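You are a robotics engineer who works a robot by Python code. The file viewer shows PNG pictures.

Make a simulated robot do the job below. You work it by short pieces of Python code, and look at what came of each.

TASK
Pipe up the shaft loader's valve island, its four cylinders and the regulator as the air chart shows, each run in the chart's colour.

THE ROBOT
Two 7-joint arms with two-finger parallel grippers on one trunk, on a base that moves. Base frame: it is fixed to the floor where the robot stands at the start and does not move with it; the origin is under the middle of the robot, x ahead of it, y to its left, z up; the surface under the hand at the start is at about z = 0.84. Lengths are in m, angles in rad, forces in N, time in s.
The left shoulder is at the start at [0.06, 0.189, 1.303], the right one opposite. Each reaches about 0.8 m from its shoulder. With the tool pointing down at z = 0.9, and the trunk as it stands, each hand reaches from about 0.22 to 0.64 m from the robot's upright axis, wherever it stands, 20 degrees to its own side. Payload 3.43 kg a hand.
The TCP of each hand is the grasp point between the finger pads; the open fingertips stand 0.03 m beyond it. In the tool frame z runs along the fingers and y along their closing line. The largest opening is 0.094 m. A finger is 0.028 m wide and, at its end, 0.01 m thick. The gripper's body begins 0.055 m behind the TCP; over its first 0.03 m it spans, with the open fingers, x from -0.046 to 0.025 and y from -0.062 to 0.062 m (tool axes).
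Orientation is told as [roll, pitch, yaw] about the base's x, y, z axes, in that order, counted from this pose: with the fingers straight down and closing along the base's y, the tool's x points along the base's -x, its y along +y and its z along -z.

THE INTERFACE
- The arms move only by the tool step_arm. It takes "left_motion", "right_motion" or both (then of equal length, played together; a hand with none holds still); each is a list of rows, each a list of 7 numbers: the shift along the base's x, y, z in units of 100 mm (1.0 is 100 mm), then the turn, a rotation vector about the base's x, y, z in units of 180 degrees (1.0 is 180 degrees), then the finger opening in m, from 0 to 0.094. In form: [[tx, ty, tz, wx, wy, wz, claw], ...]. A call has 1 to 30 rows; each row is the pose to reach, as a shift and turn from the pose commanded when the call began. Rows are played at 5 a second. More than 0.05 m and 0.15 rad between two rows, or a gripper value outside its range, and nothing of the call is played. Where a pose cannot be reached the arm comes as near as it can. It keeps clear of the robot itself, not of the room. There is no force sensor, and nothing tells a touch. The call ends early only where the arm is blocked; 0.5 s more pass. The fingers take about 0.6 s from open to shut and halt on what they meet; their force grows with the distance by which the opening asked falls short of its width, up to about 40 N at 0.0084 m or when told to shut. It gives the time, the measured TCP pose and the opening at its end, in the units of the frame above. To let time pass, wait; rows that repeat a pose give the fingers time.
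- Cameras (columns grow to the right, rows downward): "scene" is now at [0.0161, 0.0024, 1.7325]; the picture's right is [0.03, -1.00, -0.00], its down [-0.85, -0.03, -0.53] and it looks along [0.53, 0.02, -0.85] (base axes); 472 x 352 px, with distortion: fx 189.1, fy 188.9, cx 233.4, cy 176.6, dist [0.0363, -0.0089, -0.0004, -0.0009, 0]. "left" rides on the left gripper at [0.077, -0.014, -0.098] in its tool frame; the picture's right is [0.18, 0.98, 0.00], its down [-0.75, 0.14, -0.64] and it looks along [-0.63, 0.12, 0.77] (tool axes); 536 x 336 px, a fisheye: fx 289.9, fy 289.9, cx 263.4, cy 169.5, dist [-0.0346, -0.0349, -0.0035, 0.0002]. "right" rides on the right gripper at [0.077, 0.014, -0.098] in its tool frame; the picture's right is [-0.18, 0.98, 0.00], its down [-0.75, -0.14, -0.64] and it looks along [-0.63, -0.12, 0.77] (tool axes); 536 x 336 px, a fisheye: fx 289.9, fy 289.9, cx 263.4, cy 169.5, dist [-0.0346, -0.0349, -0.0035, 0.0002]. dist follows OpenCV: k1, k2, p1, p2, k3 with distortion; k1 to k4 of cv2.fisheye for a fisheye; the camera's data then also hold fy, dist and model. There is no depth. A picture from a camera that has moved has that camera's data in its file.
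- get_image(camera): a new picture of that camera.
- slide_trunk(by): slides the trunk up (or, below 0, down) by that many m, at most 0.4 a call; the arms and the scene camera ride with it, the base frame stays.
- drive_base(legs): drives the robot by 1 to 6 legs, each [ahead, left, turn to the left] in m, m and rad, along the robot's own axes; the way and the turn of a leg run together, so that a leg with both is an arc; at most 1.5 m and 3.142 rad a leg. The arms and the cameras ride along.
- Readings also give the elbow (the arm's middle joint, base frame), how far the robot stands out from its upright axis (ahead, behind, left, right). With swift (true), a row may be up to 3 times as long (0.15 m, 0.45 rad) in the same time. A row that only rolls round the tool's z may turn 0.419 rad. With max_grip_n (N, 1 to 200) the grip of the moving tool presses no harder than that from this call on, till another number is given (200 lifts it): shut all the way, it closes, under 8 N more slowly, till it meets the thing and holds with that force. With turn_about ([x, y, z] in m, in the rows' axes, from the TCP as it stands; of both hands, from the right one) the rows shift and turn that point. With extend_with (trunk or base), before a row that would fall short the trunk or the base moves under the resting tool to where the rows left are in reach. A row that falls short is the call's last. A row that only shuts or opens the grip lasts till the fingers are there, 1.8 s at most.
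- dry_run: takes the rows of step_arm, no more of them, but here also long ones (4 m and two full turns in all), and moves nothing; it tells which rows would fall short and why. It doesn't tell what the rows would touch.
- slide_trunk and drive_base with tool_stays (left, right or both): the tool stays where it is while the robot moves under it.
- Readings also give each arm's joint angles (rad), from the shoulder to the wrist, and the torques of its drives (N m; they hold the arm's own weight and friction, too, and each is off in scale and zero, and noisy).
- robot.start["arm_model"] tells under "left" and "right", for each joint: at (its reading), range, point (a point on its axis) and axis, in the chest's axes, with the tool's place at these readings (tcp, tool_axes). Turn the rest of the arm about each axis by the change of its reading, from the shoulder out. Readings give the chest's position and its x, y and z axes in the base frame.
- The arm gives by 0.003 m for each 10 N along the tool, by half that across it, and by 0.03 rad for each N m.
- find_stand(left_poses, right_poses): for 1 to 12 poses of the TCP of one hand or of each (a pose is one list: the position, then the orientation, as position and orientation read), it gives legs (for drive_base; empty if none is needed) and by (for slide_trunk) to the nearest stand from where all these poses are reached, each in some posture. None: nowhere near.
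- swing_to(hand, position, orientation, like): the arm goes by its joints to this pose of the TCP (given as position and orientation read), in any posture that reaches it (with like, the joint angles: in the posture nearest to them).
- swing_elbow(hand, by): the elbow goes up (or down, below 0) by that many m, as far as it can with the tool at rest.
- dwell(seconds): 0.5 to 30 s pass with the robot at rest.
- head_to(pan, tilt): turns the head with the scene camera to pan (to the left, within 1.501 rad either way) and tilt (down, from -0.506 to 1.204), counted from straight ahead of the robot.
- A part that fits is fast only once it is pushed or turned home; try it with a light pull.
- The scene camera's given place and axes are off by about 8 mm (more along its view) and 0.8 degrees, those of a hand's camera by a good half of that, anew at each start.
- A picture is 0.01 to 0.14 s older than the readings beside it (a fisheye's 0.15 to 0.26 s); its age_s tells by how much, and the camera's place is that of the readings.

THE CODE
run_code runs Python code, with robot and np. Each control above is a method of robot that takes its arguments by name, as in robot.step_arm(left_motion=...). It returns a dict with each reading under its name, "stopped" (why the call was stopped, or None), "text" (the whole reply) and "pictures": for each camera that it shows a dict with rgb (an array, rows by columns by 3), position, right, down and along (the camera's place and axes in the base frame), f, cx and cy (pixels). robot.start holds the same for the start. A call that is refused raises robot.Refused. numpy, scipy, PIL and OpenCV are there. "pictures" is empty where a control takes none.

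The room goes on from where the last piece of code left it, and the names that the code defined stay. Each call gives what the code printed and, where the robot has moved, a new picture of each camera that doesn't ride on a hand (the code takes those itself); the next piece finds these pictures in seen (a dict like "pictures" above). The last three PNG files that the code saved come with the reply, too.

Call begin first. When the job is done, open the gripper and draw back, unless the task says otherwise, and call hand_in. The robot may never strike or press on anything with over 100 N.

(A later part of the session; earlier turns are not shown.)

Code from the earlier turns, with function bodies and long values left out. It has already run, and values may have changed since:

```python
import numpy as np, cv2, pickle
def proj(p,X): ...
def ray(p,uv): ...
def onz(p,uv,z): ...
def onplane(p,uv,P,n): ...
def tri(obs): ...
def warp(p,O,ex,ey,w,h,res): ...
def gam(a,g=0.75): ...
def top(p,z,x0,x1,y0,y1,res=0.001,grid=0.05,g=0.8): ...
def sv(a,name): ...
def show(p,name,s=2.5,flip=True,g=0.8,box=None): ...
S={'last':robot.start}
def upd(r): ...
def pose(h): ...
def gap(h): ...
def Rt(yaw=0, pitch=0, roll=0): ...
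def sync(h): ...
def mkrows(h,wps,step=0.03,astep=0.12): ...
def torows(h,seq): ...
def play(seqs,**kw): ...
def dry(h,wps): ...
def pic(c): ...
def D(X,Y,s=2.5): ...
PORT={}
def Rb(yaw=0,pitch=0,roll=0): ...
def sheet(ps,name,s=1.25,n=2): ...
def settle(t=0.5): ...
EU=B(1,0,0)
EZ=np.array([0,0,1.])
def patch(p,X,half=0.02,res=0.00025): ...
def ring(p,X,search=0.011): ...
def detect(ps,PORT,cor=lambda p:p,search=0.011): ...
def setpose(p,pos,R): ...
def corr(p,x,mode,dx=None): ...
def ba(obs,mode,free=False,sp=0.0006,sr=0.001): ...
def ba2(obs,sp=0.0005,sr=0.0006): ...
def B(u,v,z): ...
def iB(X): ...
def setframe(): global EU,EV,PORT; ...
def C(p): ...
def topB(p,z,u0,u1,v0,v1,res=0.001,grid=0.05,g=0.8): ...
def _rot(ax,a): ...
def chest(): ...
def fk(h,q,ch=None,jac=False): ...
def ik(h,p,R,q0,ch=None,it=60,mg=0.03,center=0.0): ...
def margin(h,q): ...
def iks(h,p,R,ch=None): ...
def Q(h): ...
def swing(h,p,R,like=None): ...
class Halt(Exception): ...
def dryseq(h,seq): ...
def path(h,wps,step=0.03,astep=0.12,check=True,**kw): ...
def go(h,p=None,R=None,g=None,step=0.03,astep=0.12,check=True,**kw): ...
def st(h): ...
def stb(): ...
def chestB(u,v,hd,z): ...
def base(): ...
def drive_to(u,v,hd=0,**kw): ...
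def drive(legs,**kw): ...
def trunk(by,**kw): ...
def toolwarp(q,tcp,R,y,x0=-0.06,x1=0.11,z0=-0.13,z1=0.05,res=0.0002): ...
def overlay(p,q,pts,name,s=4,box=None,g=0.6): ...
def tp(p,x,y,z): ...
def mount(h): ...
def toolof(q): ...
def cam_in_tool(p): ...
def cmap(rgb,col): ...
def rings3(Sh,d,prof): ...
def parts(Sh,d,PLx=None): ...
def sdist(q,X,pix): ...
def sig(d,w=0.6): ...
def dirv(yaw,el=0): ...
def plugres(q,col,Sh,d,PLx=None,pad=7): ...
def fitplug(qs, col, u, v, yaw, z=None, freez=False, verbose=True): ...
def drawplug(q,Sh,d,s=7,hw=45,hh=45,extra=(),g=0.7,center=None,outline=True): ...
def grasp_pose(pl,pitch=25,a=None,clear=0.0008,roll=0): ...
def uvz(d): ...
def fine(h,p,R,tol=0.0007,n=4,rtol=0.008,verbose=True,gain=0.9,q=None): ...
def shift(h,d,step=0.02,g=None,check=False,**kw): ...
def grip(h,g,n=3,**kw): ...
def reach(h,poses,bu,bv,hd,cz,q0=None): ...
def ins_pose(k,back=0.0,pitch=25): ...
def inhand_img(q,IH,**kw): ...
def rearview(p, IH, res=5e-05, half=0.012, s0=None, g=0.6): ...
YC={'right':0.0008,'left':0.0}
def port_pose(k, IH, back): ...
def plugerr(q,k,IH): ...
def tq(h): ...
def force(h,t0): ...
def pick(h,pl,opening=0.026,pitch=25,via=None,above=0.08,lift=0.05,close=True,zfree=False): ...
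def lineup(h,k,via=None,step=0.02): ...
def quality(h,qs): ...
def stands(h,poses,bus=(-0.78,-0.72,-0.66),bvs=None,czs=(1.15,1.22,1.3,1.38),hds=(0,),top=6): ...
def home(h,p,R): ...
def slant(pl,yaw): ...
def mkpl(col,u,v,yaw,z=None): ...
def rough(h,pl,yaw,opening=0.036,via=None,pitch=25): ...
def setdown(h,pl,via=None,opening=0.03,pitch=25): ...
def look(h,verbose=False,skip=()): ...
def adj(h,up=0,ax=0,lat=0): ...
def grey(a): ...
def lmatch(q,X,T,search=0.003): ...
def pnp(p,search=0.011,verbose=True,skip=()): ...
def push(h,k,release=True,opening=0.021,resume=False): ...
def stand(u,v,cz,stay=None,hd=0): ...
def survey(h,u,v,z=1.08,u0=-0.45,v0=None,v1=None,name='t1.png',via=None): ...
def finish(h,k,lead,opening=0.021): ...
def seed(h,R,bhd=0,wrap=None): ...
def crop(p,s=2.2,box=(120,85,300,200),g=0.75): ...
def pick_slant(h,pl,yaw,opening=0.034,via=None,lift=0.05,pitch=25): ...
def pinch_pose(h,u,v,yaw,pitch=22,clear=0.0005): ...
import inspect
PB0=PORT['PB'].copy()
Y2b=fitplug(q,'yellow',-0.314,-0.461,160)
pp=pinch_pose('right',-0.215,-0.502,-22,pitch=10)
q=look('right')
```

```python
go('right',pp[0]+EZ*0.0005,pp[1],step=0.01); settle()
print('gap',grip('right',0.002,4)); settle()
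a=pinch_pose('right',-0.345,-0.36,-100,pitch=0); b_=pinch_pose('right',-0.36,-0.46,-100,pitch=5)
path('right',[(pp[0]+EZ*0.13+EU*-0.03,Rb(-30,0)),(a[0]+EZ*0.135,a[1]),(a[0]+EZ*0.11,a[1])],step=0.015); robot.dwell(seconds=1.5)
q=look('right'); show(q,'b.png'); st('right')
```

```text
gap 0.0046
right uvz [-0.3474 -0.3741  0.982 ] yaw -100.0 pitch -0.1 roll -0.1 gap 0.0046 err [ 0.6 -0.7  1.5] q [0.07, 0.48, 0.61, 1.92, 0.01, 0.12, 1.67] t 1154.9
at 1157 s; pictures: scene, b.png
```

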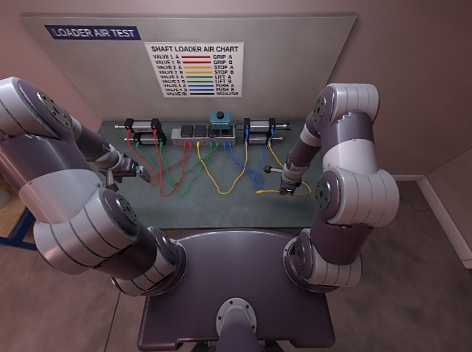

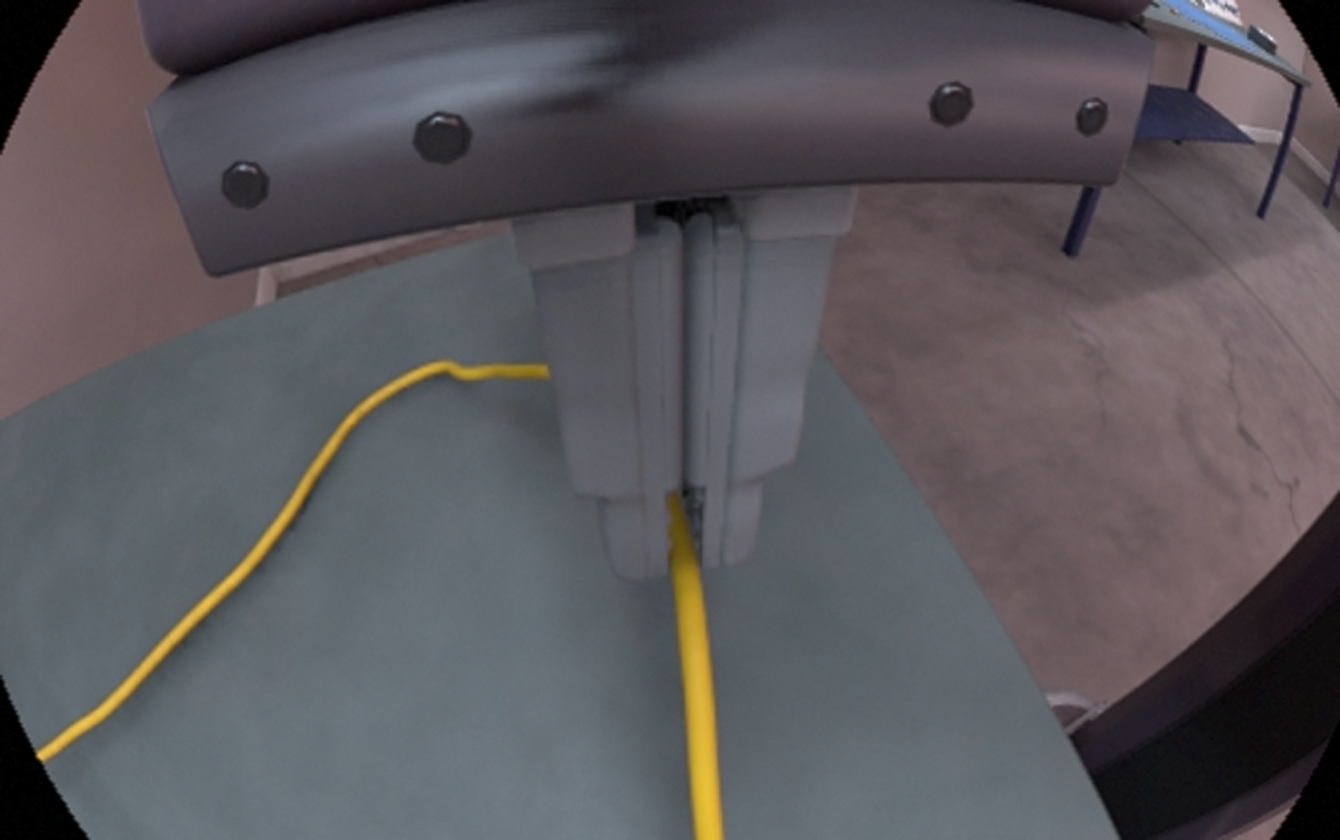

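```python
b_=pinch_pose('right',-0.33,-0.45,-100,pitch=0)
path('right',[(b_[0]+EZ*0.004,b_[1])],step=0.01); settle(); st('right')
grip('right',0.02,4); shift('right',EZ*0.04,step=0.015); path('right',[(B(-0.33,-0.40,1.0),Rb(-50,0),0.094),(B(-0.33,-0.35,1.03),Rb(0,0),0.094)]); settle()
q=look('right'); show(q,'a.png'); st('right')
sv(topB(q,0.847,-0.42,-0.1,-0.62,-0.2,0.0004),'t1.png')
```

```text
right uvz [-0.3331 -0.4651  0.8751] yaw -99.8 pitch -0.0 roll 0.1 gap 0.0046 err [-0.3 -1.4  0.6] q [0.34, 0.86, 0.64, 1.58, 0.01, 0.06, 1.39] t 1160.3
right uvz [-0.331  -0.3503  1.0306] yaw -0.0 pitch -0.1 roll 0.1 gap 0.0937 err [-1.1  0.   0.6] q [-0.0, 0.38, 0.55, 1.93, 0.0, 0.29, 0.01] t 1166.7
at 1167 s; pictures: scene, a.png, t1.png
```

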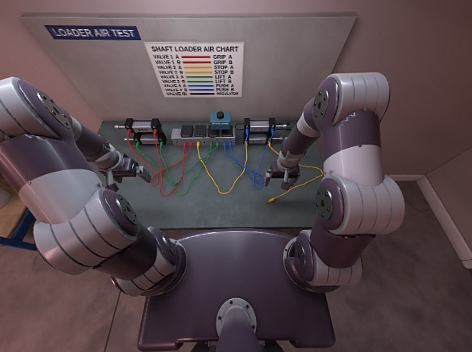

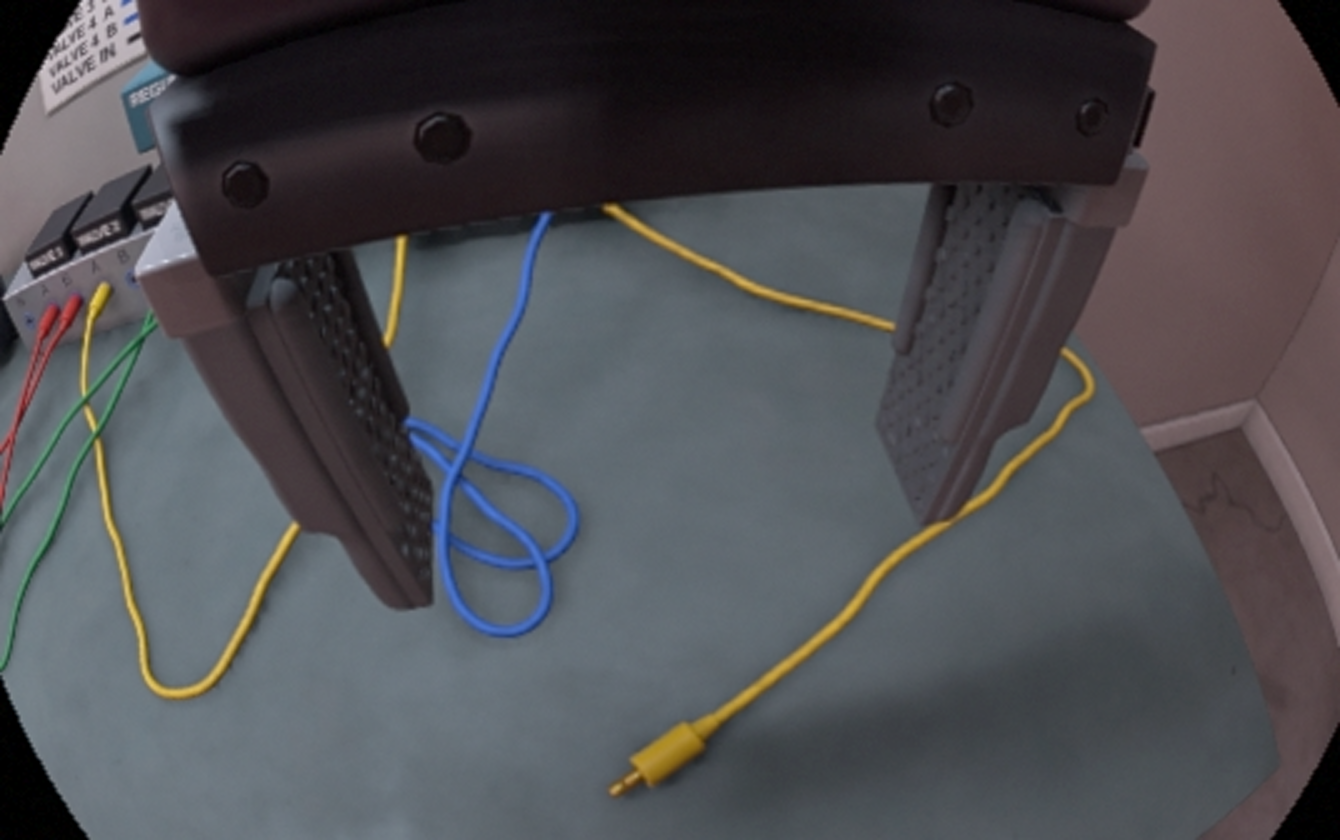

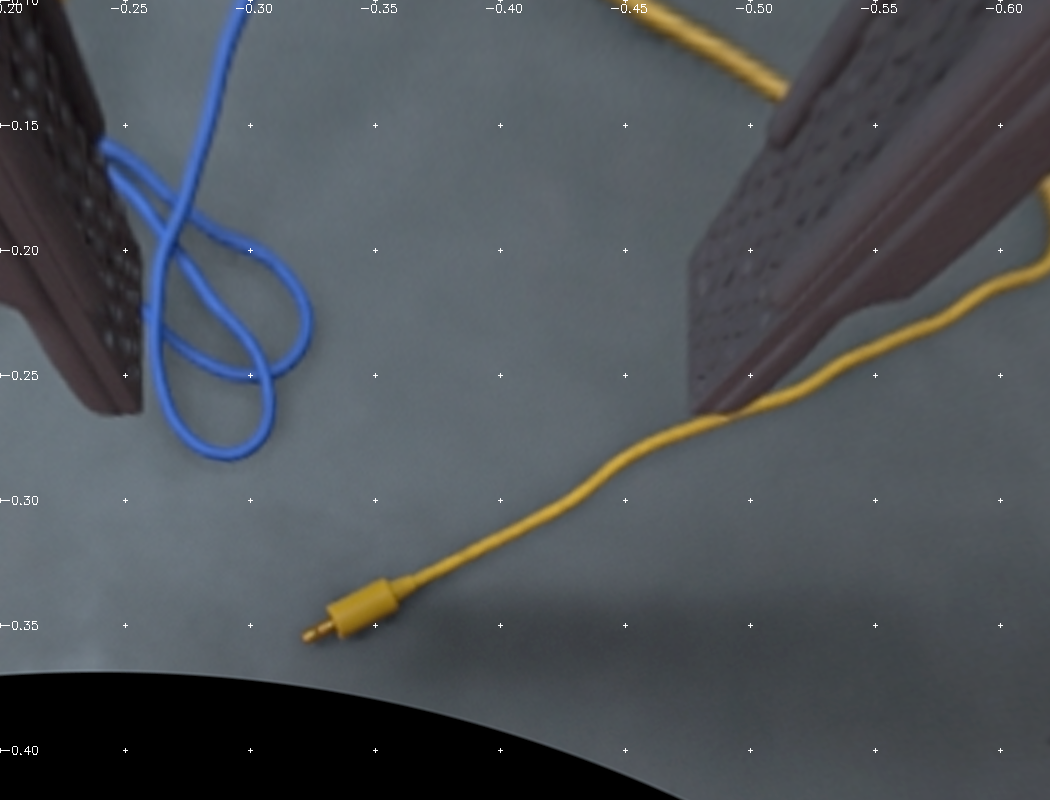

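```python
Y2b=fitplug(q,'yellow',-0.349,-0.334,118)
gp=grasp_pose(Y2b)
o=stands('right',[gp,(gp[0]+EZ*0.07,gp[1])],bus=(-0.80,-0.75,-0.70),bvs=(-0.17,-0.27,-0.37,-0.47),czs=(1.22,1.27,1.32),hds=(0,),top=8)
```

```text
yellow plug u -0.3492 v -0.3332 yaw 117.4 z 0.8470 el 0.0 rms 0.071
m 0.40 u -0.70 v -0.47 hd 0 cz 1.27 [[-0.58, 1.03, 0.63, 1.16, 1.03, 0.51, -2.43], [-0.58, 0.83, 0.58, 1.36, 0.96, 0.54, -2.35]]
m 0.39 u -0.70 v -0.37 hd 0 cz 1.22 [[-0.35, 0.71, 0.83, 1.34, 0.97, 0.53, -2.61], [-0.35, 0.58, 0.65, 1.59, 0.89, 0.57, -2.52]]
m 0.39 u -0.70 v -0.47 hd 0 cz 1.22 [[-0.58, 0.88, 0.6, 1.3, 0.99, 0.53, -2.38], [-0.58, 0.72, 0.51, 1.48, 0.89, 0.57, -2.26]]
m 0.36 u -0.70 v -0.37 hd 0 cz 1.27 [[-0.35, 0.83, 0.92, 1.14, 0.99, 0.52, -2.64], [-0.35, 0.67, 0.78, 1.42, 0.95, 0.54, -2.59]]
m 0.35 u -0.75 v -0.37 hd 0 cz 1.27 [[-0.31, 1.05, 0.58, 1.19, 0.86, 0.58, -2.53], [-0.31, 0.86, 0.52, 1.38, 0.81, 0.61, -2.47]]
m 0.34 u -0.75 v -0.37 hd 0 cz 1.32 [[-0.31, 1.23, 0.56, 1.04, 0.87, 0.58, -2.55], [-0.31, 0.99, 0.57, 1.25, 0.85, 0.59, -2.52]]
m 0.33 u -0.70 v -0.47 hd 0 cz 1.32 [[-0.58, 1.2, 0.61, 1.01, 1.05, 0.51, -2.45], [-0.58, 0.97, 0.62, 1.21, 1.02, 0.52, -2.41]]
m 0.33 u -0.75 v -0.47 hd 0 cz 1.27 [[-0.52, 1.2, 0.4, 1.1, 0.84, 0.6, -2.27], [-0.52, 0.99, 0.39, 1.26, 0.8, 0.63, -2.22]]
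at 1167 s; pictures: none, as the robot has not moved
```

```python
stand(-0.755,-0.37,1.27,'right'); stb()
q=pick('right',Y2b,opening=0.028,via=[(B(-0.33,-0.36,1.0),Rb(70,10),0.028)]); st('right')
```

```text
base uv [-0.757 -0.375] heading -0.0 chest z 1.2682 stands out [0.478, 0.264, 0.434, 0.278]
base uv [-0.757 -0.375] heading -0.0 chest z 1.2682 stands out [0.478, 0.264, 0.434, 0.278]
yellow plug u -0.3474 v -0.3347 yaw 117.1 z 0.8470 el -0.0 rms 0.070
yellow plug u -0.3476 v -0.3349 yaw 117.2 z 0.8470 el -0.0 rms 0.089
yellow plug u -0.3475 v -0.3351 yaw 117.0 z 0.8470 el -0.0 rms 0.088
in tool before closing [-14.1   0.3  35.6] [-0.905 -0.004  0.426]
gap 0.012
gap 0.0121
right uvz [-0.335  -0.3604  0.9228] yaw 117.4 pitch 24.9 roll -0.1 gap 0.0121 err [ 0.  -1.9 -0. ] q [-0.3, 0.78, 0.85, 1.07, 0.74, 0.66, -2.39] t 1185.4
at 1185 s; pictures: scene, pick.png
```

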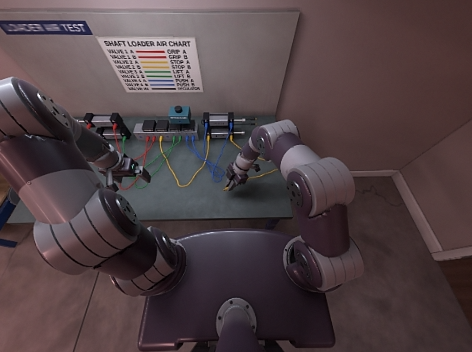

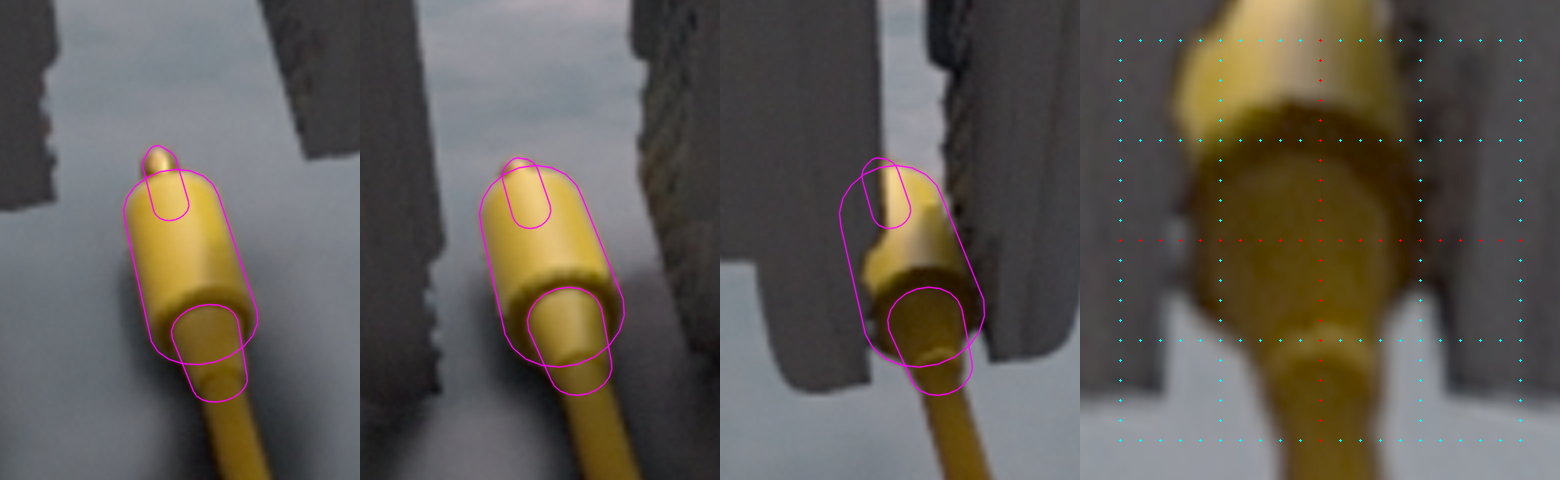

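```python
path('right',[(B(-0.33,-0.33,0.98),Rb(80,14)),(B(-0.30,-0.27,1.0),Rb(30,10))],step=0.02); st('right')
stand(-0.75,-0.10,1.27,'right'); st('right')
path('right',[(B(-0.22,-0.08,0.99),Rb(5,10))],step=0.02); st('right')
stand(-0.70,0.15,1.18,'right'); st('right'); st('left')
path('right',[(B(-0.11,-0.002,0.965),Rb(0,18))],step=0.02); settle(); st('right')
q=look('right',True); show(q,'a.png')
```

```text
right uvz [-0.2974 -0.2695  1.0004] yaw 29.8 pitch 10.3 roll -0.1 gap 0.0121 err [ 2.7 -0.2  0.4] q [-0.65, 0.82, 0.34, 1.4, -0.05, 0.41, 0.18] t 1188.7
base uv [-0.747 -0.096] heading -0.2 chest z 1.2679 stands out [0.486, 0.263, 0.435, 0.266]
right uvz [-0.2999 -0.2693  0.9986] yaw 29.5 pitch 10.3 roll -0.1 gap 0.0121 err [0. 0. 0.] q [0.0, 0.46, 0.69, 1.64, 0.44, 0.22, -0.94] t 1194.7
right uvz [-0.2198 -0.0791  0.9905] yaw 5.1 pitch 10.1 roll 0.2 gap 0.0121 err [0.4 0.8 0.5] q [-0.44, 0.91, 0.31, 1.29, -0.13, 0.48, 0.46] t 1197.3
base uv [-0.701  0.143] heading -0.1 chest z 1.2682 stands out [0.518, 0.262, 0.434, 0.28]
right uvz [-0.2193 -0.0844  0.9915] yaw 5.2 pitch 10.0 roll -0.1 gap 0.0121 err [0. 0. 0.] q [0.11, 0.42, 0.46, 1.68, 0.09, 0.41, -0.28] t 1204.8
left uvz [-0.3397  0.5157  1.1018] yaw 0.1 pitch 7.8 roll 0.2 gap 0.0942 err [0. 0. 0.] q [0.59, 0.01, 0.49, 1.83, 0.11, 0.7, -0.67] t 1204.8
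right uvz [-0.1093 -0.0014  0.9639] yaw 0.2 pitch 18.2 roll 0.1 gap 0.0121 err [ 0.9  0.3 -1.1] q [-0.09, 0.74, 0.37, 1.32, -0.07, 0.4, 0.14] t 1207.4
pnp ['IN', 'lIN', 'l1A', 'l1B', 'l4A', 'l4B', 'lLA', 'lPA'] res 0.16 d uvz mm [0.2 0.2 0. ] rot mrad [-0.7  0.1 -0.4]
at 1207 s; pictures: scene, a.png
```

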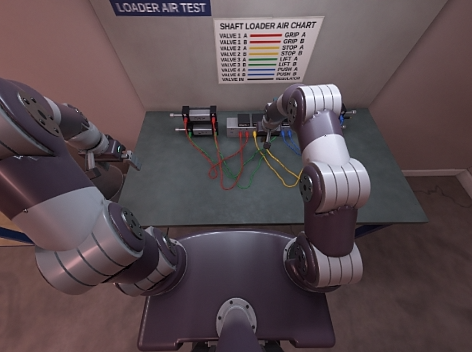

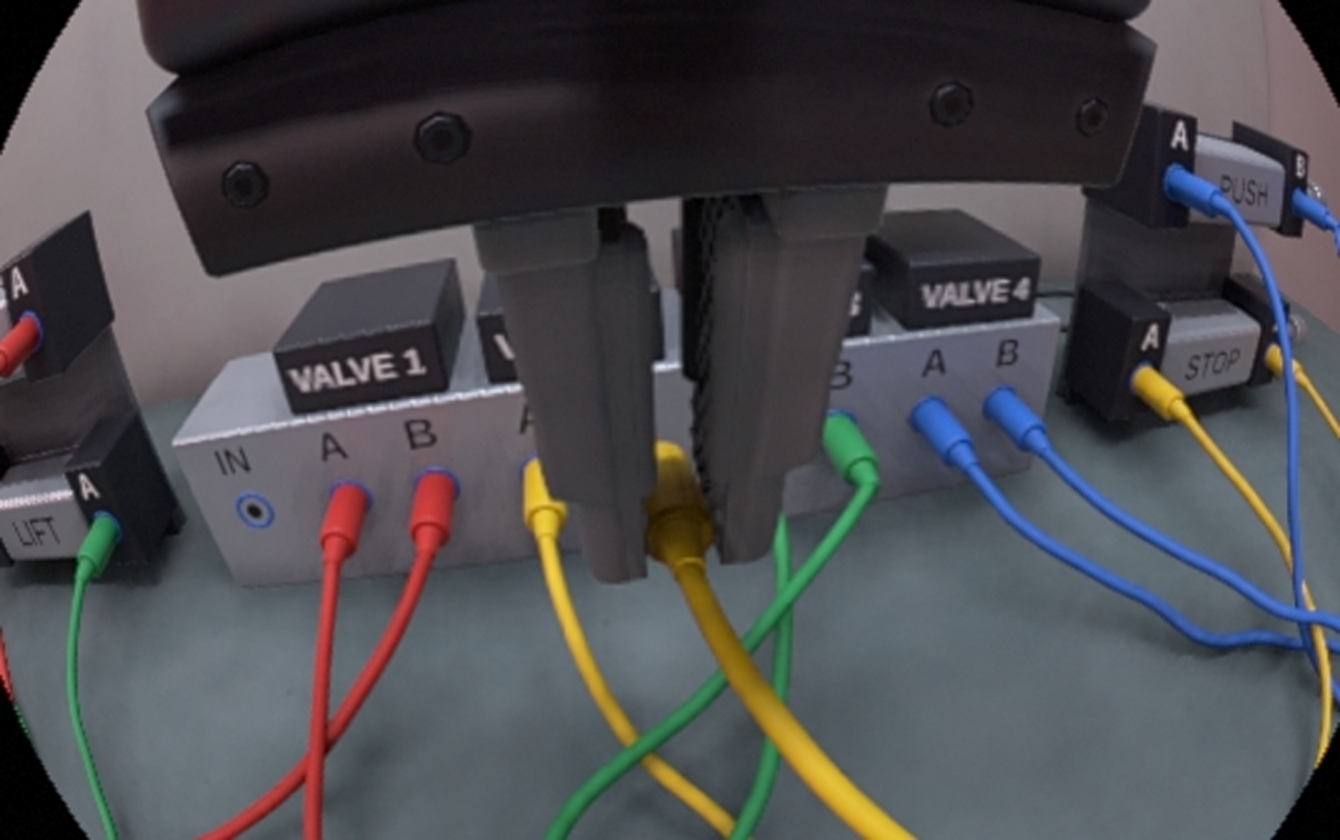

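```python
lineup('right','2B',via=[(B(-0.065,-0.002,0.935),Rb(0,25))])
push('right','2B')
```

```text
right uvz [-0.0448 -0.0025  0.9066] yaw -0.5 pitch 25.1 roll 0.4 gap 0.0121 err [ 1.5 -0.6  0.2] q [-0.08, 1.03, 0.32, 1.04, -0.1, 0.31, 0.18] t 1213.0
lined up 2B [-3.7 -0.2  0.1] rings 9
  cmd -14.7 shoulder [-15.2   0.1  -0. ] F [ 0.  -0.  -0.1] gap 0.0121 marks 9
  cmd -11.7 shoulder [-12.7   0.3  -0. ] F [ 0.5  0.1 -0.2] gap 0.0121 marks 9
  cmd -7.7 shoulder [-9.9 -0.1 -0.1] F [ 3.1  1.5 -0.6] gap 0.0121 marks 9
  cmd -3.7 shoulder [-5.8 -0.2 -0.2] F [ 3.9  1.9 -0.5] gap 0.0121 marks 8
  cmd -0.7 shoulder [-4.5 -0.2 -0.5] F [ 7.8 -0.2 -2.3] gap 0.0121 marks 8
  cmd 2.3 shoulder [-2.8 -0.2 -0.7] F [ 8.7 -0.2 -0.3] gap 0.0121 marks 8
  cmd 5.3 shoulder [-0.5 -0.2 -0.7] F [10.6  0.5 -1.4] gap 0.0119 marks 8
  cmd 7.8 shoulder [ 2.7 -0.  -0.7] F [7.9 0.9 1. ] gap 0.012 marks 8
  cmd 0.7 shoulder [ 2.5 -0.  -0.6] F [-4.8  0.5  4.3] gap 0.012 marks 8
  light pull: moved -0.1 mm
at 1227 s; pictures: scene, push.png
```

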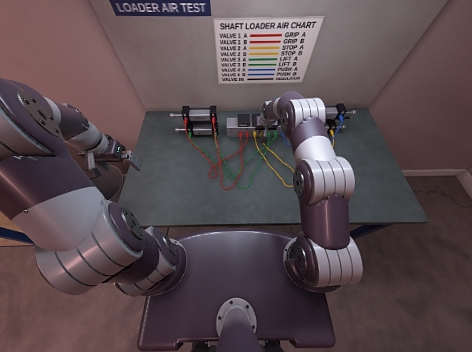

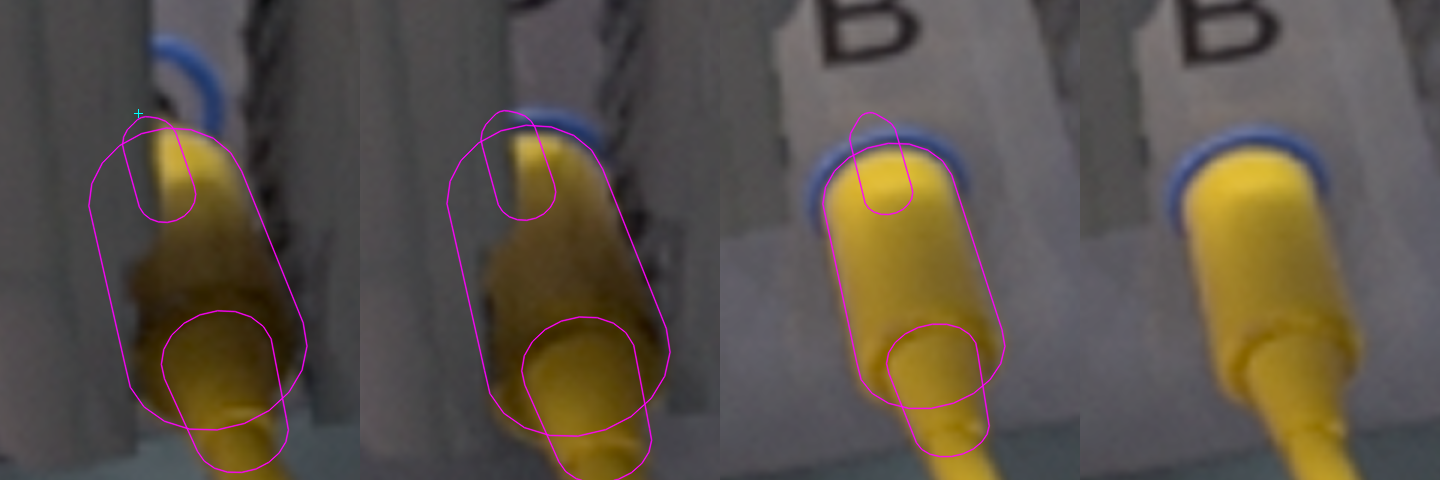

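```python
path('right',[(B(-0.10,0.0,1.0),Rb(0,12),0.06),(B(-0.11,0.02,1.0),Rb(-45,0),0.094),(B(-0.085,0.035,0.975),Rb(-85,0),0.094)]); settle(); st('right')
q=look('right',True); show(q,'a.png')
COLK={'IN':'black','1A':'red','1B':'red','2A':'yellow','2B':'yellow','3A':'green','3B':'green','4A':'blue','4B':'blue','SA':'yellow','SB':'yellow','PA':'blue','PB':'blue','LA':'green','LB':'green','GA':'red','GB':'red','RG':'black'}
def sidechk(q,ks,name='b.png',s=6,hw=36,hh=30):
    ims=[]
    for k in ks:
        b=iB(PORT[k])
        try: y=fitplug(q,COLK[k],b[0],b[1],0,z=b[2],verbose=False); print(k,'du %.1f dv %.1f yaw %.1f rms %.2f'%((y['u']-b[0])*1000,(y['v']-b[1])*1000,y['yaw'],y['rms']))
        except Exception as e: print(k,'fit failed',e)
        ims.append(drawplug(q,PORT[k],EU,s=s,hw=hw,hh=hh))
    while len(ims)%3: ims.append(ims[0]*0)
    sv(np.vstack([np.hstack(ims[i:i+3]) for i in range(0,len(ims),3)]),name)
sidechk(q,['1B','2A','2B','3A','3B','4A'])
```

```text
Traceback (most recent call last):
  File "code134", line 1, in <module>
    path('right',[(B(-0.10,0.0,1.0),Rb(0,12),0.06),(B(-0.11,0.02,1.0),Rb(-45,0),0.094),(B(-0.085,0.035,0.975),Rb(-85,0),0.094)]); settle(); st('right')
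    ~~~~^^^^^^^^^^^^^^^^^^^^^^^^^^^^^^^^^^^^^^^^^^^^^^^^^^^^^^^^^^^^^^^^^^^^^^^^^^^^^^^^^^^^^^^^^^^^^^^^^^^^^^^^^^^^^^^^^^^^^^^^
Halt: right hand would fall short: row 10, 11, 12, 13, 14, 15, 16 (row 10: joint 6 at its end (1 is at the shoulder); short by 0.002 m and 0.052 rad; the last pose is in reach with the trunk moved by 0.1 m; with extend_with the robot looks for a place from which the rows are in reach)
at 1227 s; pictures: scene
```

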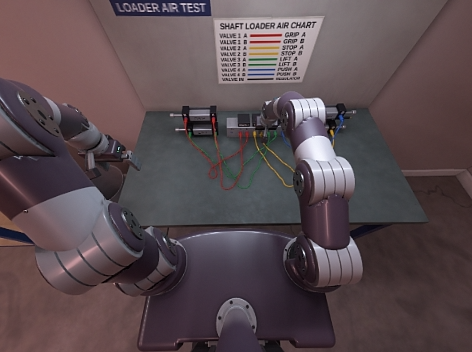

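```python
COLK={'IN':'black','1A':'red','1B':'red','2A':'yellow','2B':'yellow','3A':'green','3B':'green','4A':'blue','4B':'blue','SA':'yellow','SB':'yellow','PA':'blue','PB':'blue','LA':'green','LB':'green','GA':'red','GB':'red','RG':'black'}
def sidechk(q,ks,name='b.png',s=6,hw=36,hh=30):
    ims=[]
    for k in ks:
        b=iB(PORT[k])
        try: y=fitplug(q,COLK[k],b[0],b[1],0,z=b[2],verbose=False); print(k,'du %.1f dv %.1f yaw %.1f rms %.2f'%((y['u']-b[0])*1000,(y['v']-b[1])*1000,y['yaw'],y['rms']))
        except Exception as e: print(k,'fit failed',e)
        ims.append(drawplug(q,PORT[k],EU,s=s,hw=hw,hh=hh))
    while len(ims)%3: ims.append(ims[0]*0)
    sv(np.vstack([np.hstack(ims[i:i+3]) for i in range(0,len(ims),3)]),name)
path('right',[(B(-0.12,0.0,1.0),Rb(0,14),0.06)])
stand(-0.66,0.15,1.29,'right')
path('right',[(B(-0.12,0.02,1.0),Rb(-45,0),0.094),(B(-0.085,0.035,0.975),Rb(-85,0),0.094)]); settle(); st('right')
q=look('right',True); show(q,'a.png')
sidechk(q,['1B','2A','2B','3A','3B','4A'])
```

```text
base uv [-0.662  0.148] heading 0.1 chest z 1.2871 stands out [0.57, 0.259, 0.434, 0.259]
right uvz [-0.0861  0.0367  0.9764] yaw -84.8 pitch 0.4 roll -0.0 gap 0.094 err [-0.6  2.   1.4] q [-0.14, 1.14, 0.22, 1.02, -0.01, 0.76, 1.63] t 1236.2
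pnp: no marks
1B du 0.1 dv 1.1 yaw -0.3 rms 0.20
2A du 0.0 dv 0.7 yaw -0.4 rms 0.19
2B du -13.3 dv 0.9 yaw -0.6 rms 0.32
3A du -2.8 dv -0.3 yaw -4.5 rms 0.16
3B du 0.3 dv 0.2 yaw -3.0 rms 0.14
4A du 1.5 dv -0.6 yaw -4.0 rms 0.14
at 1236 s; pictures: scene, a.png, b.png
```

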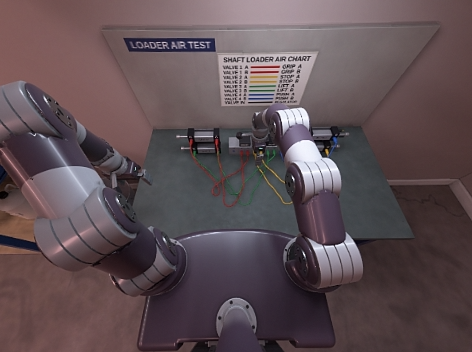

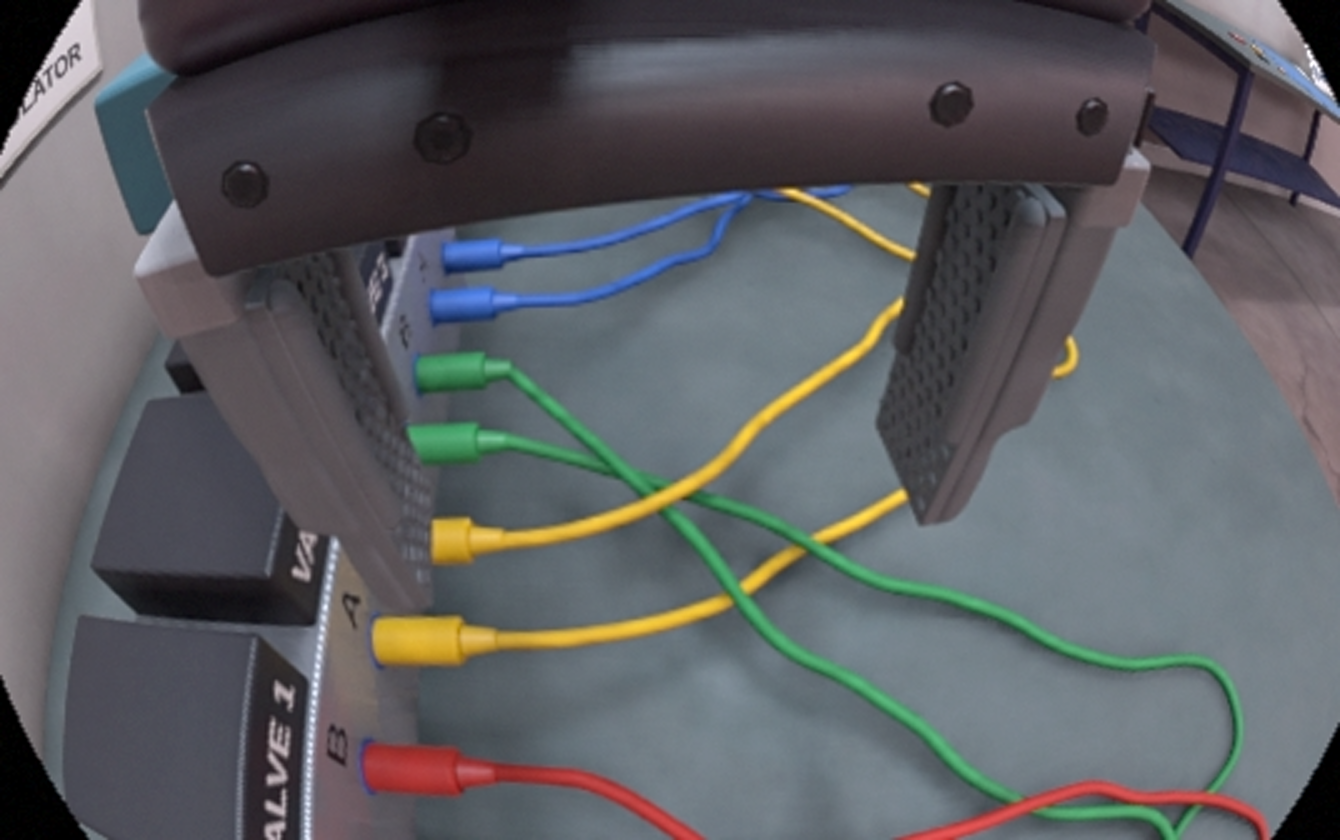

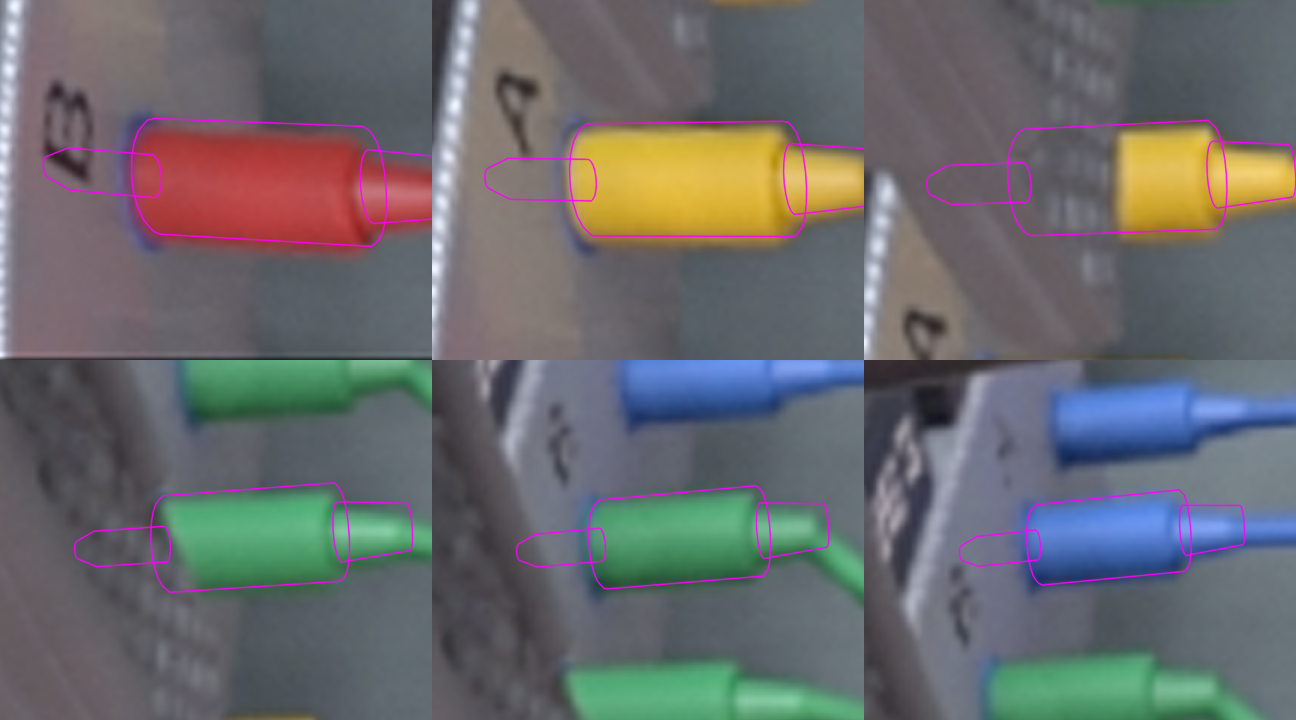

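```python
path('right',[(B(-0.095,-0.005,0.975),Rb(-85,0),0.094)]); settle(); st('right')
q=look('right',True); sidechk(q,['2A','2B','3A'],s=8,hw=32,hh=26)
path('right',[(B(-0.095,0.05,0.975),Rb(-85,0),0.094)]); settle(); st('right')
q=look('right',True); sidechk(q,['1A','1B','2A','3B','4A','4B'],name='c.png')
```

```text
right uvz [-0.094  -0.0024  0.9737] yaw -84.8 pitch 0.4 roll -0.0 gap 0.094 err [ 1.7  2.2 -1.3] q [-0.07, 1.08, 0.26, 1.09, -0.01, 0.7, 1.56] t 1237.6
pnp: no marks
2A du 0.5 dv -0.3 yaw 0.2 rms 0.18
2B du -0.5 dv -0.2 yaw -0.5 rms 0.19
3A du -23.5 dv -0.6 yaw -13.9 rms 0.29
right uvz [-0.0947  0.0529  0.9737] yaw -84.8 pitch 0.2 roll -0.2 gap 0.094 err [ 1.1  2.7 -1.3] q [-0.18, 1.11, 0.24, 1.05, 0.0, 0.73, 1.66] t 1238.9
pnp: no marks
1A du 0.5 dv 0.5 yaw -0.7 rms 0.21
1B du 0.9 dv 0.6 yaw -0.6 rms 0.20
2A du 0.5 dv 1.8 yaw 1.6 rms 0.46
3B du 1.2 dv -0.2 yaw -3.6 rms 0.14
4A du 2.4 dv -0.8 yaw -4.7 rms 0.15
4B du 0.7 dv 5.8 yaw 7.6 rms 0.30
at 1239 s; pictures: scene, b.png, c.png
```

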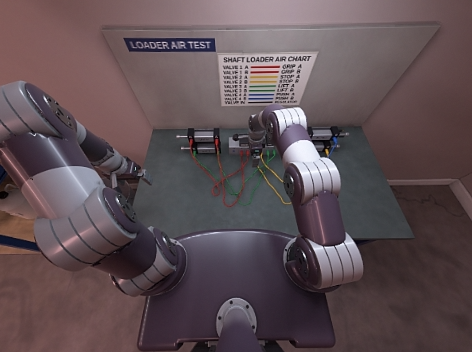

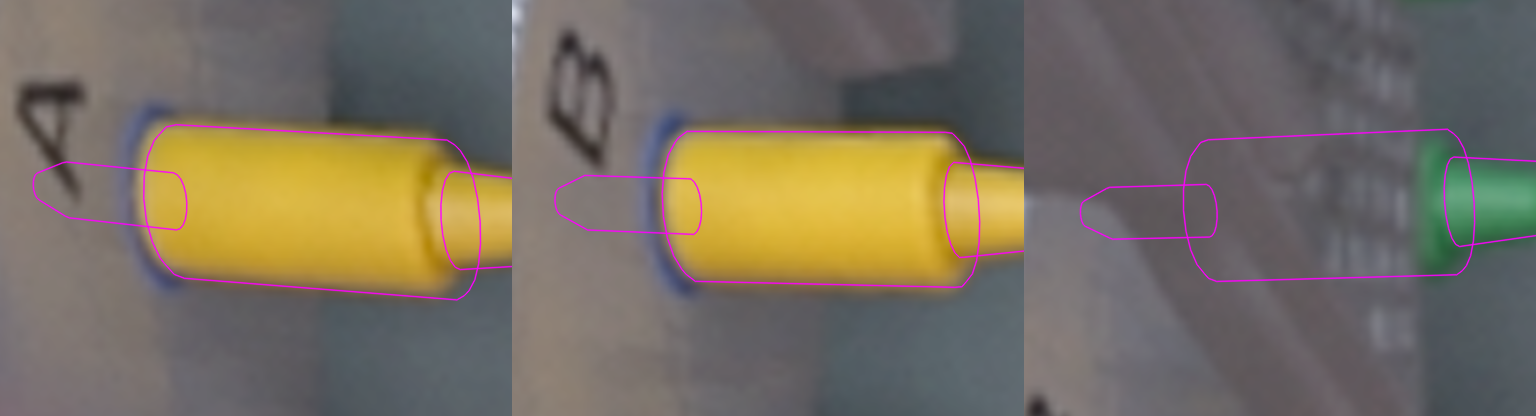

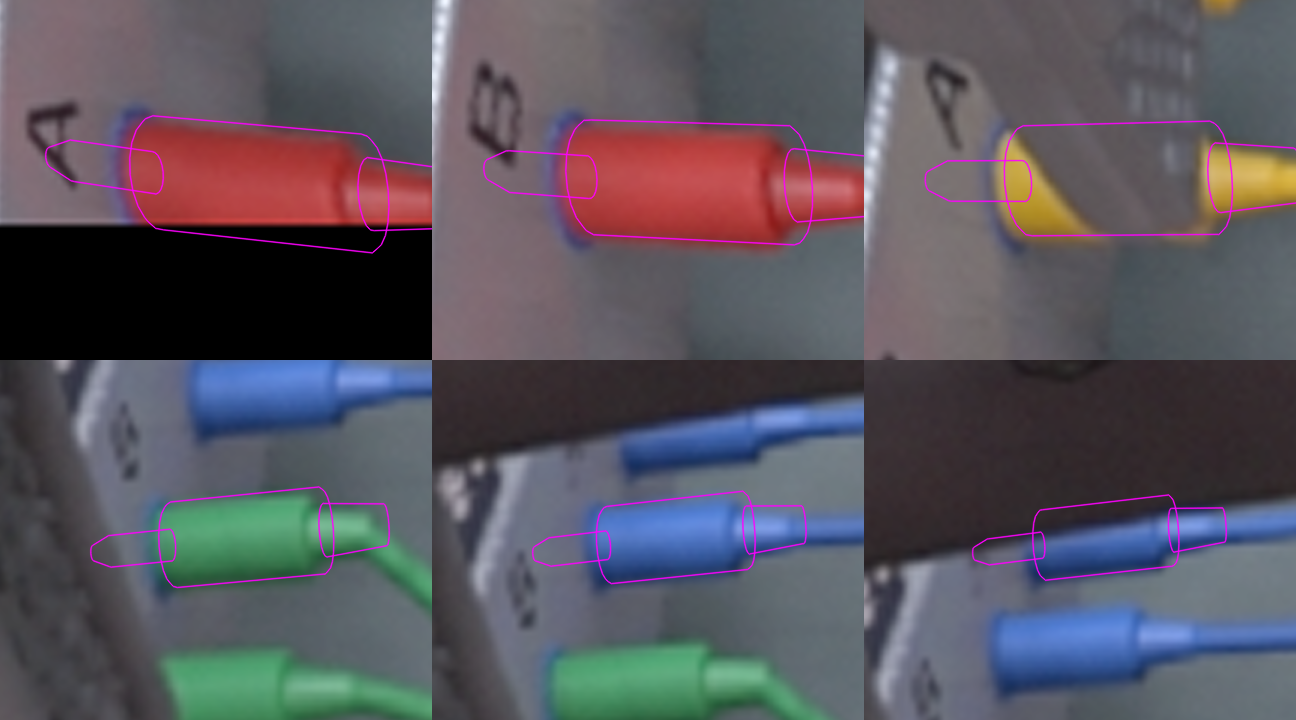

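```python
def reseat(h,k,via=None,fmax=15,opening=0.020,pull=True):
    p,R=ins_pose(k,0); p=p-EZ*0.0035-EU*0.0015-R[:,1]*YC[h]
    path(h,(via or [])+[(p+EZ*0.05-EU*0.02,R,opening),(p+EZ*0.022-EU*0.003,R,opening)],step=0.02); settle()
    q=fine(h,p+EZ*0.022-EU*0.003,R,tol=0.0006,verbose=False); a0=drawplug(q,PORT[k],EU,s=6,hw=30,hh=40)
    shift(h,-EZ*0.022+EU*0.001,step=0.008); settle(); q=fine(h,p,R,tol=0.0007,n=2,verbose=False)
    a1=drawplug(q,PORT[k],EU,s=6,hw=30,hh=40)
    t0=tq(h); print('gap',grip(h,0.0,4)); settle(); q=look(h); u0=iB(q['T'])[0]; print('closed F',np.round(force(h,t0),1),'marks',q['nring'])
    tot=0
    for d in (0.003,0.002,0.002,0.0015,0.0015,0.0015):
        shift(h,EU*d,step=0.003); tot+=d; settle(); q=look(h); F=force(h,t0)
        print('  cmd %.1f moved %.1f'%(tot*1000,(iB(q['T'])[0]-u0)*1000),np.round(F,1))
        if F[0]>fmax: break
    lead=max(0,tot-(iB(q['T'])[0]-u0))
    shift(h,-EU*lead,step=0.003); settle(); q=look(h); u1=iB(q['T'])[0]; print('  relaxed moved %.1f'%((u1-u0)*1000),np.round(force(h,t0),1))
    if pull:
        shift(h,-EU*0.0025,step=0.003); settle(); q=look(h); print('  pull moved %.1f'%((iB(q['T'])[0]-u1)*1000),np.round(force(h,t0),1))
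        shift(h,EU*0.0045,step=0.003); settle(); print('  nudge',np.round(force(h,t0),1)); shift(h,-EU*0.002,step=0.003); settle()
    grip(h,opening,3); shift(h,-EU*0.012+EZ*0.04,step=0.012); settle(); q=look(h)
    sv(np.hstack([a0,a1,drawplug(q,PORT[k],EU,s=6,hw=30,hh=40),drawplug(q,PORT[k],EU,s=6,hw=30,hh=40,outline=False)]),'push.png')
path('right',[(B(-0.13,0.02,1.0),Rb(-40,2),0.05),(B(-0.13,0.0,0.99),Rb(0,12),0.02)])
stand(-0.70,0.15,1.18,'right')
reseat('right','2B')
```

```text
base uv [-0.699  0.148] heading -0.2 chest z 1.2877 stands out [0.602, 0.261, 0.434, 0.259]
gap 0.0121
closed F [ 1.9  0.8 -0.6] marks 8
  cmd 3.0 moved 0.5 [ 5.4  2.8 -1.3]
  cmd 5.0 moved 1.9 [ 6.2  1.4 -0.4]
  cmd 7.0 moved 3.3 [ 8.8  1.7 -1.7]
  cmd 8.5 moved 4.0 [10.6  3.5 -2.9]
  cmd 10.0 moved 4.8 [13.3  1.9 -2.7]
  cmd 11.5 moved 4.9 [16.2  1.3 -2.3]
  relaxed moved 4.6 [ 5.6  1.9 -2.1]
  pull moved -0.4 [-1.3  1.5 -1.5]
  nudge [ 5.6  1.9 -1.1]
at 1268 s; pictures: scene, push.png
```

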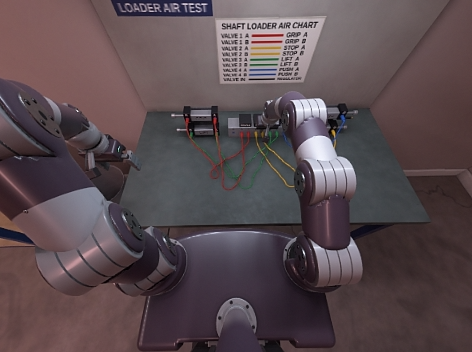

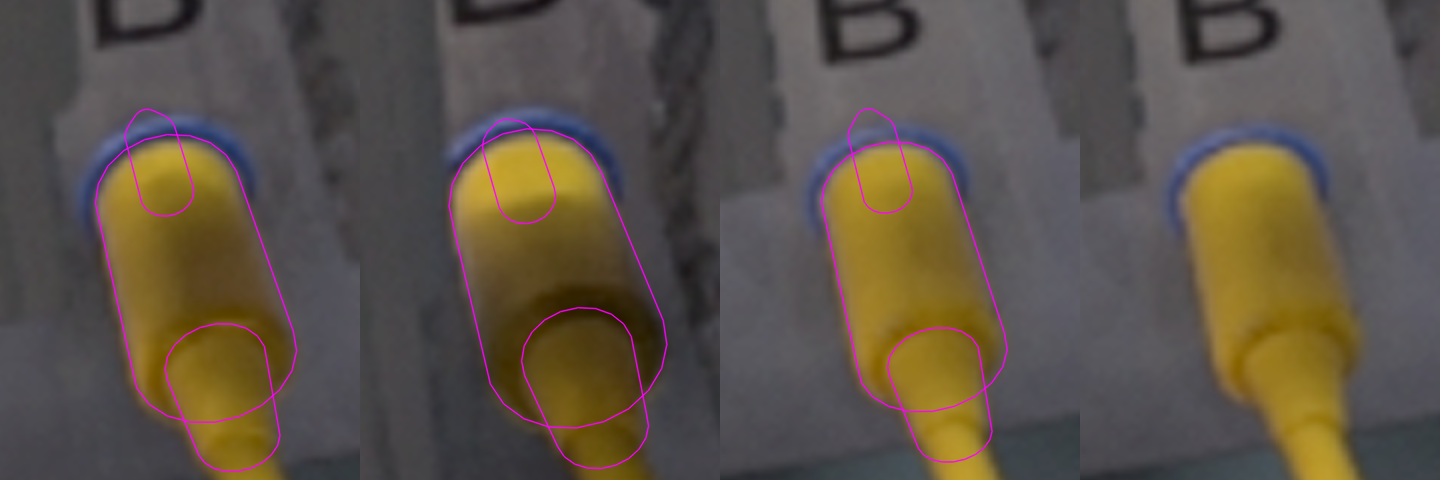

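```python
path('right',[(B(-0.12,0.0,1.0),Rb(0,14),0.06)])
stand(-0.66,0.15,1.29,'right')
path('right',[(B(-0.12,0.02,1.0),Rb(-45,0),0.094),(B(-0.095,-0.005,0.975),Rb(-85,0),0.094)]); settle(); st('right')
q=look('right',True); sidechk(q,['1B','2A','2B'],s=8,hw=32,hh=26)
path('right',[(B(-0.10,-0.04,0.975),Rb(-85,0),0.094)]); settle(); st('right')
q=look('right',True); sidechk(q,['2A','2B','3A'],name='c.png',s=8,hw=32,hh=26)
path('right',[(B(-0.11,-0.08,0.985),Rb(-85,0),0.094)]); settle(); st('right')
q=look('right',True); sidechk(q,['2B','3A','3B'],name='d.png',s=8,hw=32,hh=26)
```

```text
base uv [-0.664  0.155] heading 0.0 chest z 1.2871 stands out [0.571, 0.26, 0.434, 0.259]
right uvz [-0.0971 -0.0051  0.9771] yaw -85.2 pitch 0.3 roll 0.2 gap 0.094 err [-2.   0.5  2.1] q [-0.06, 1.06, 0.28, 1.1, -0.01, 0.7, 1.56] t 1276.0
pnp: no marks
numpy/_core/fromnumeric.py:3860: RuntimeWarning: Mean of empty slice.
  return _methods._mean(a, axis=axis, dtype=dtype,
numpy/_core/_methods.py:144: RuntimeWarning: invalid value encountered in divide
  ret = ret.dtype.type(ret / rcount)
1B fit failed index -1 is out of bounds for axis 0 with size 0
2A du 1.2 dv 0.4 yaw 0.3 rms 0.18
2B du 1.1 dv 0.2 yaw -0.4 rms 0.19
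right uvz [-0.1025 -0.0404  0.9763] yaw -85.2 pitch 0.3 roll 0.2 gap 0.094 err [-2.5  0.3  1.3] q [0.01, 1.04, 0.3, 1.12, -0.01, 0.68, 1.48] t 1277.5
pnp: no marks
2A fit failed index -1 is out of bounds for axis 0 with size 0
2B du 0.4 dv -0.3 yaw -0.0 rms 0.17
3A du 0.1 dv -0.6 yaw -1.0 rms 0.14
right uvz [-0.1123 -0.0789  0.9864] yaw -85.2 pitch 0.2 roll 0.2 gap 0.094 err [-1.9  1.7  1.4] q [0.09, 0.98, 0.32, 1.18, -0.01, 0.66, 1.4] t 1278.8
pnp ['RG', 'l3A'] res 0.19 d uvz mm [-1.5  0.3 -0.9] rot mrad [ 2.  -1.5 -1.1]
2B fit failed index -1 is out of bounds for axis 0 with size 0
3A du -0.7 dv 0.1 yaw -0.4 rms 0.13
3B du -0.6 dv -0.2 yaw -1.9 rms 0.14
at 1279 s; pictures: scene, b.png, c.png, d.png
```

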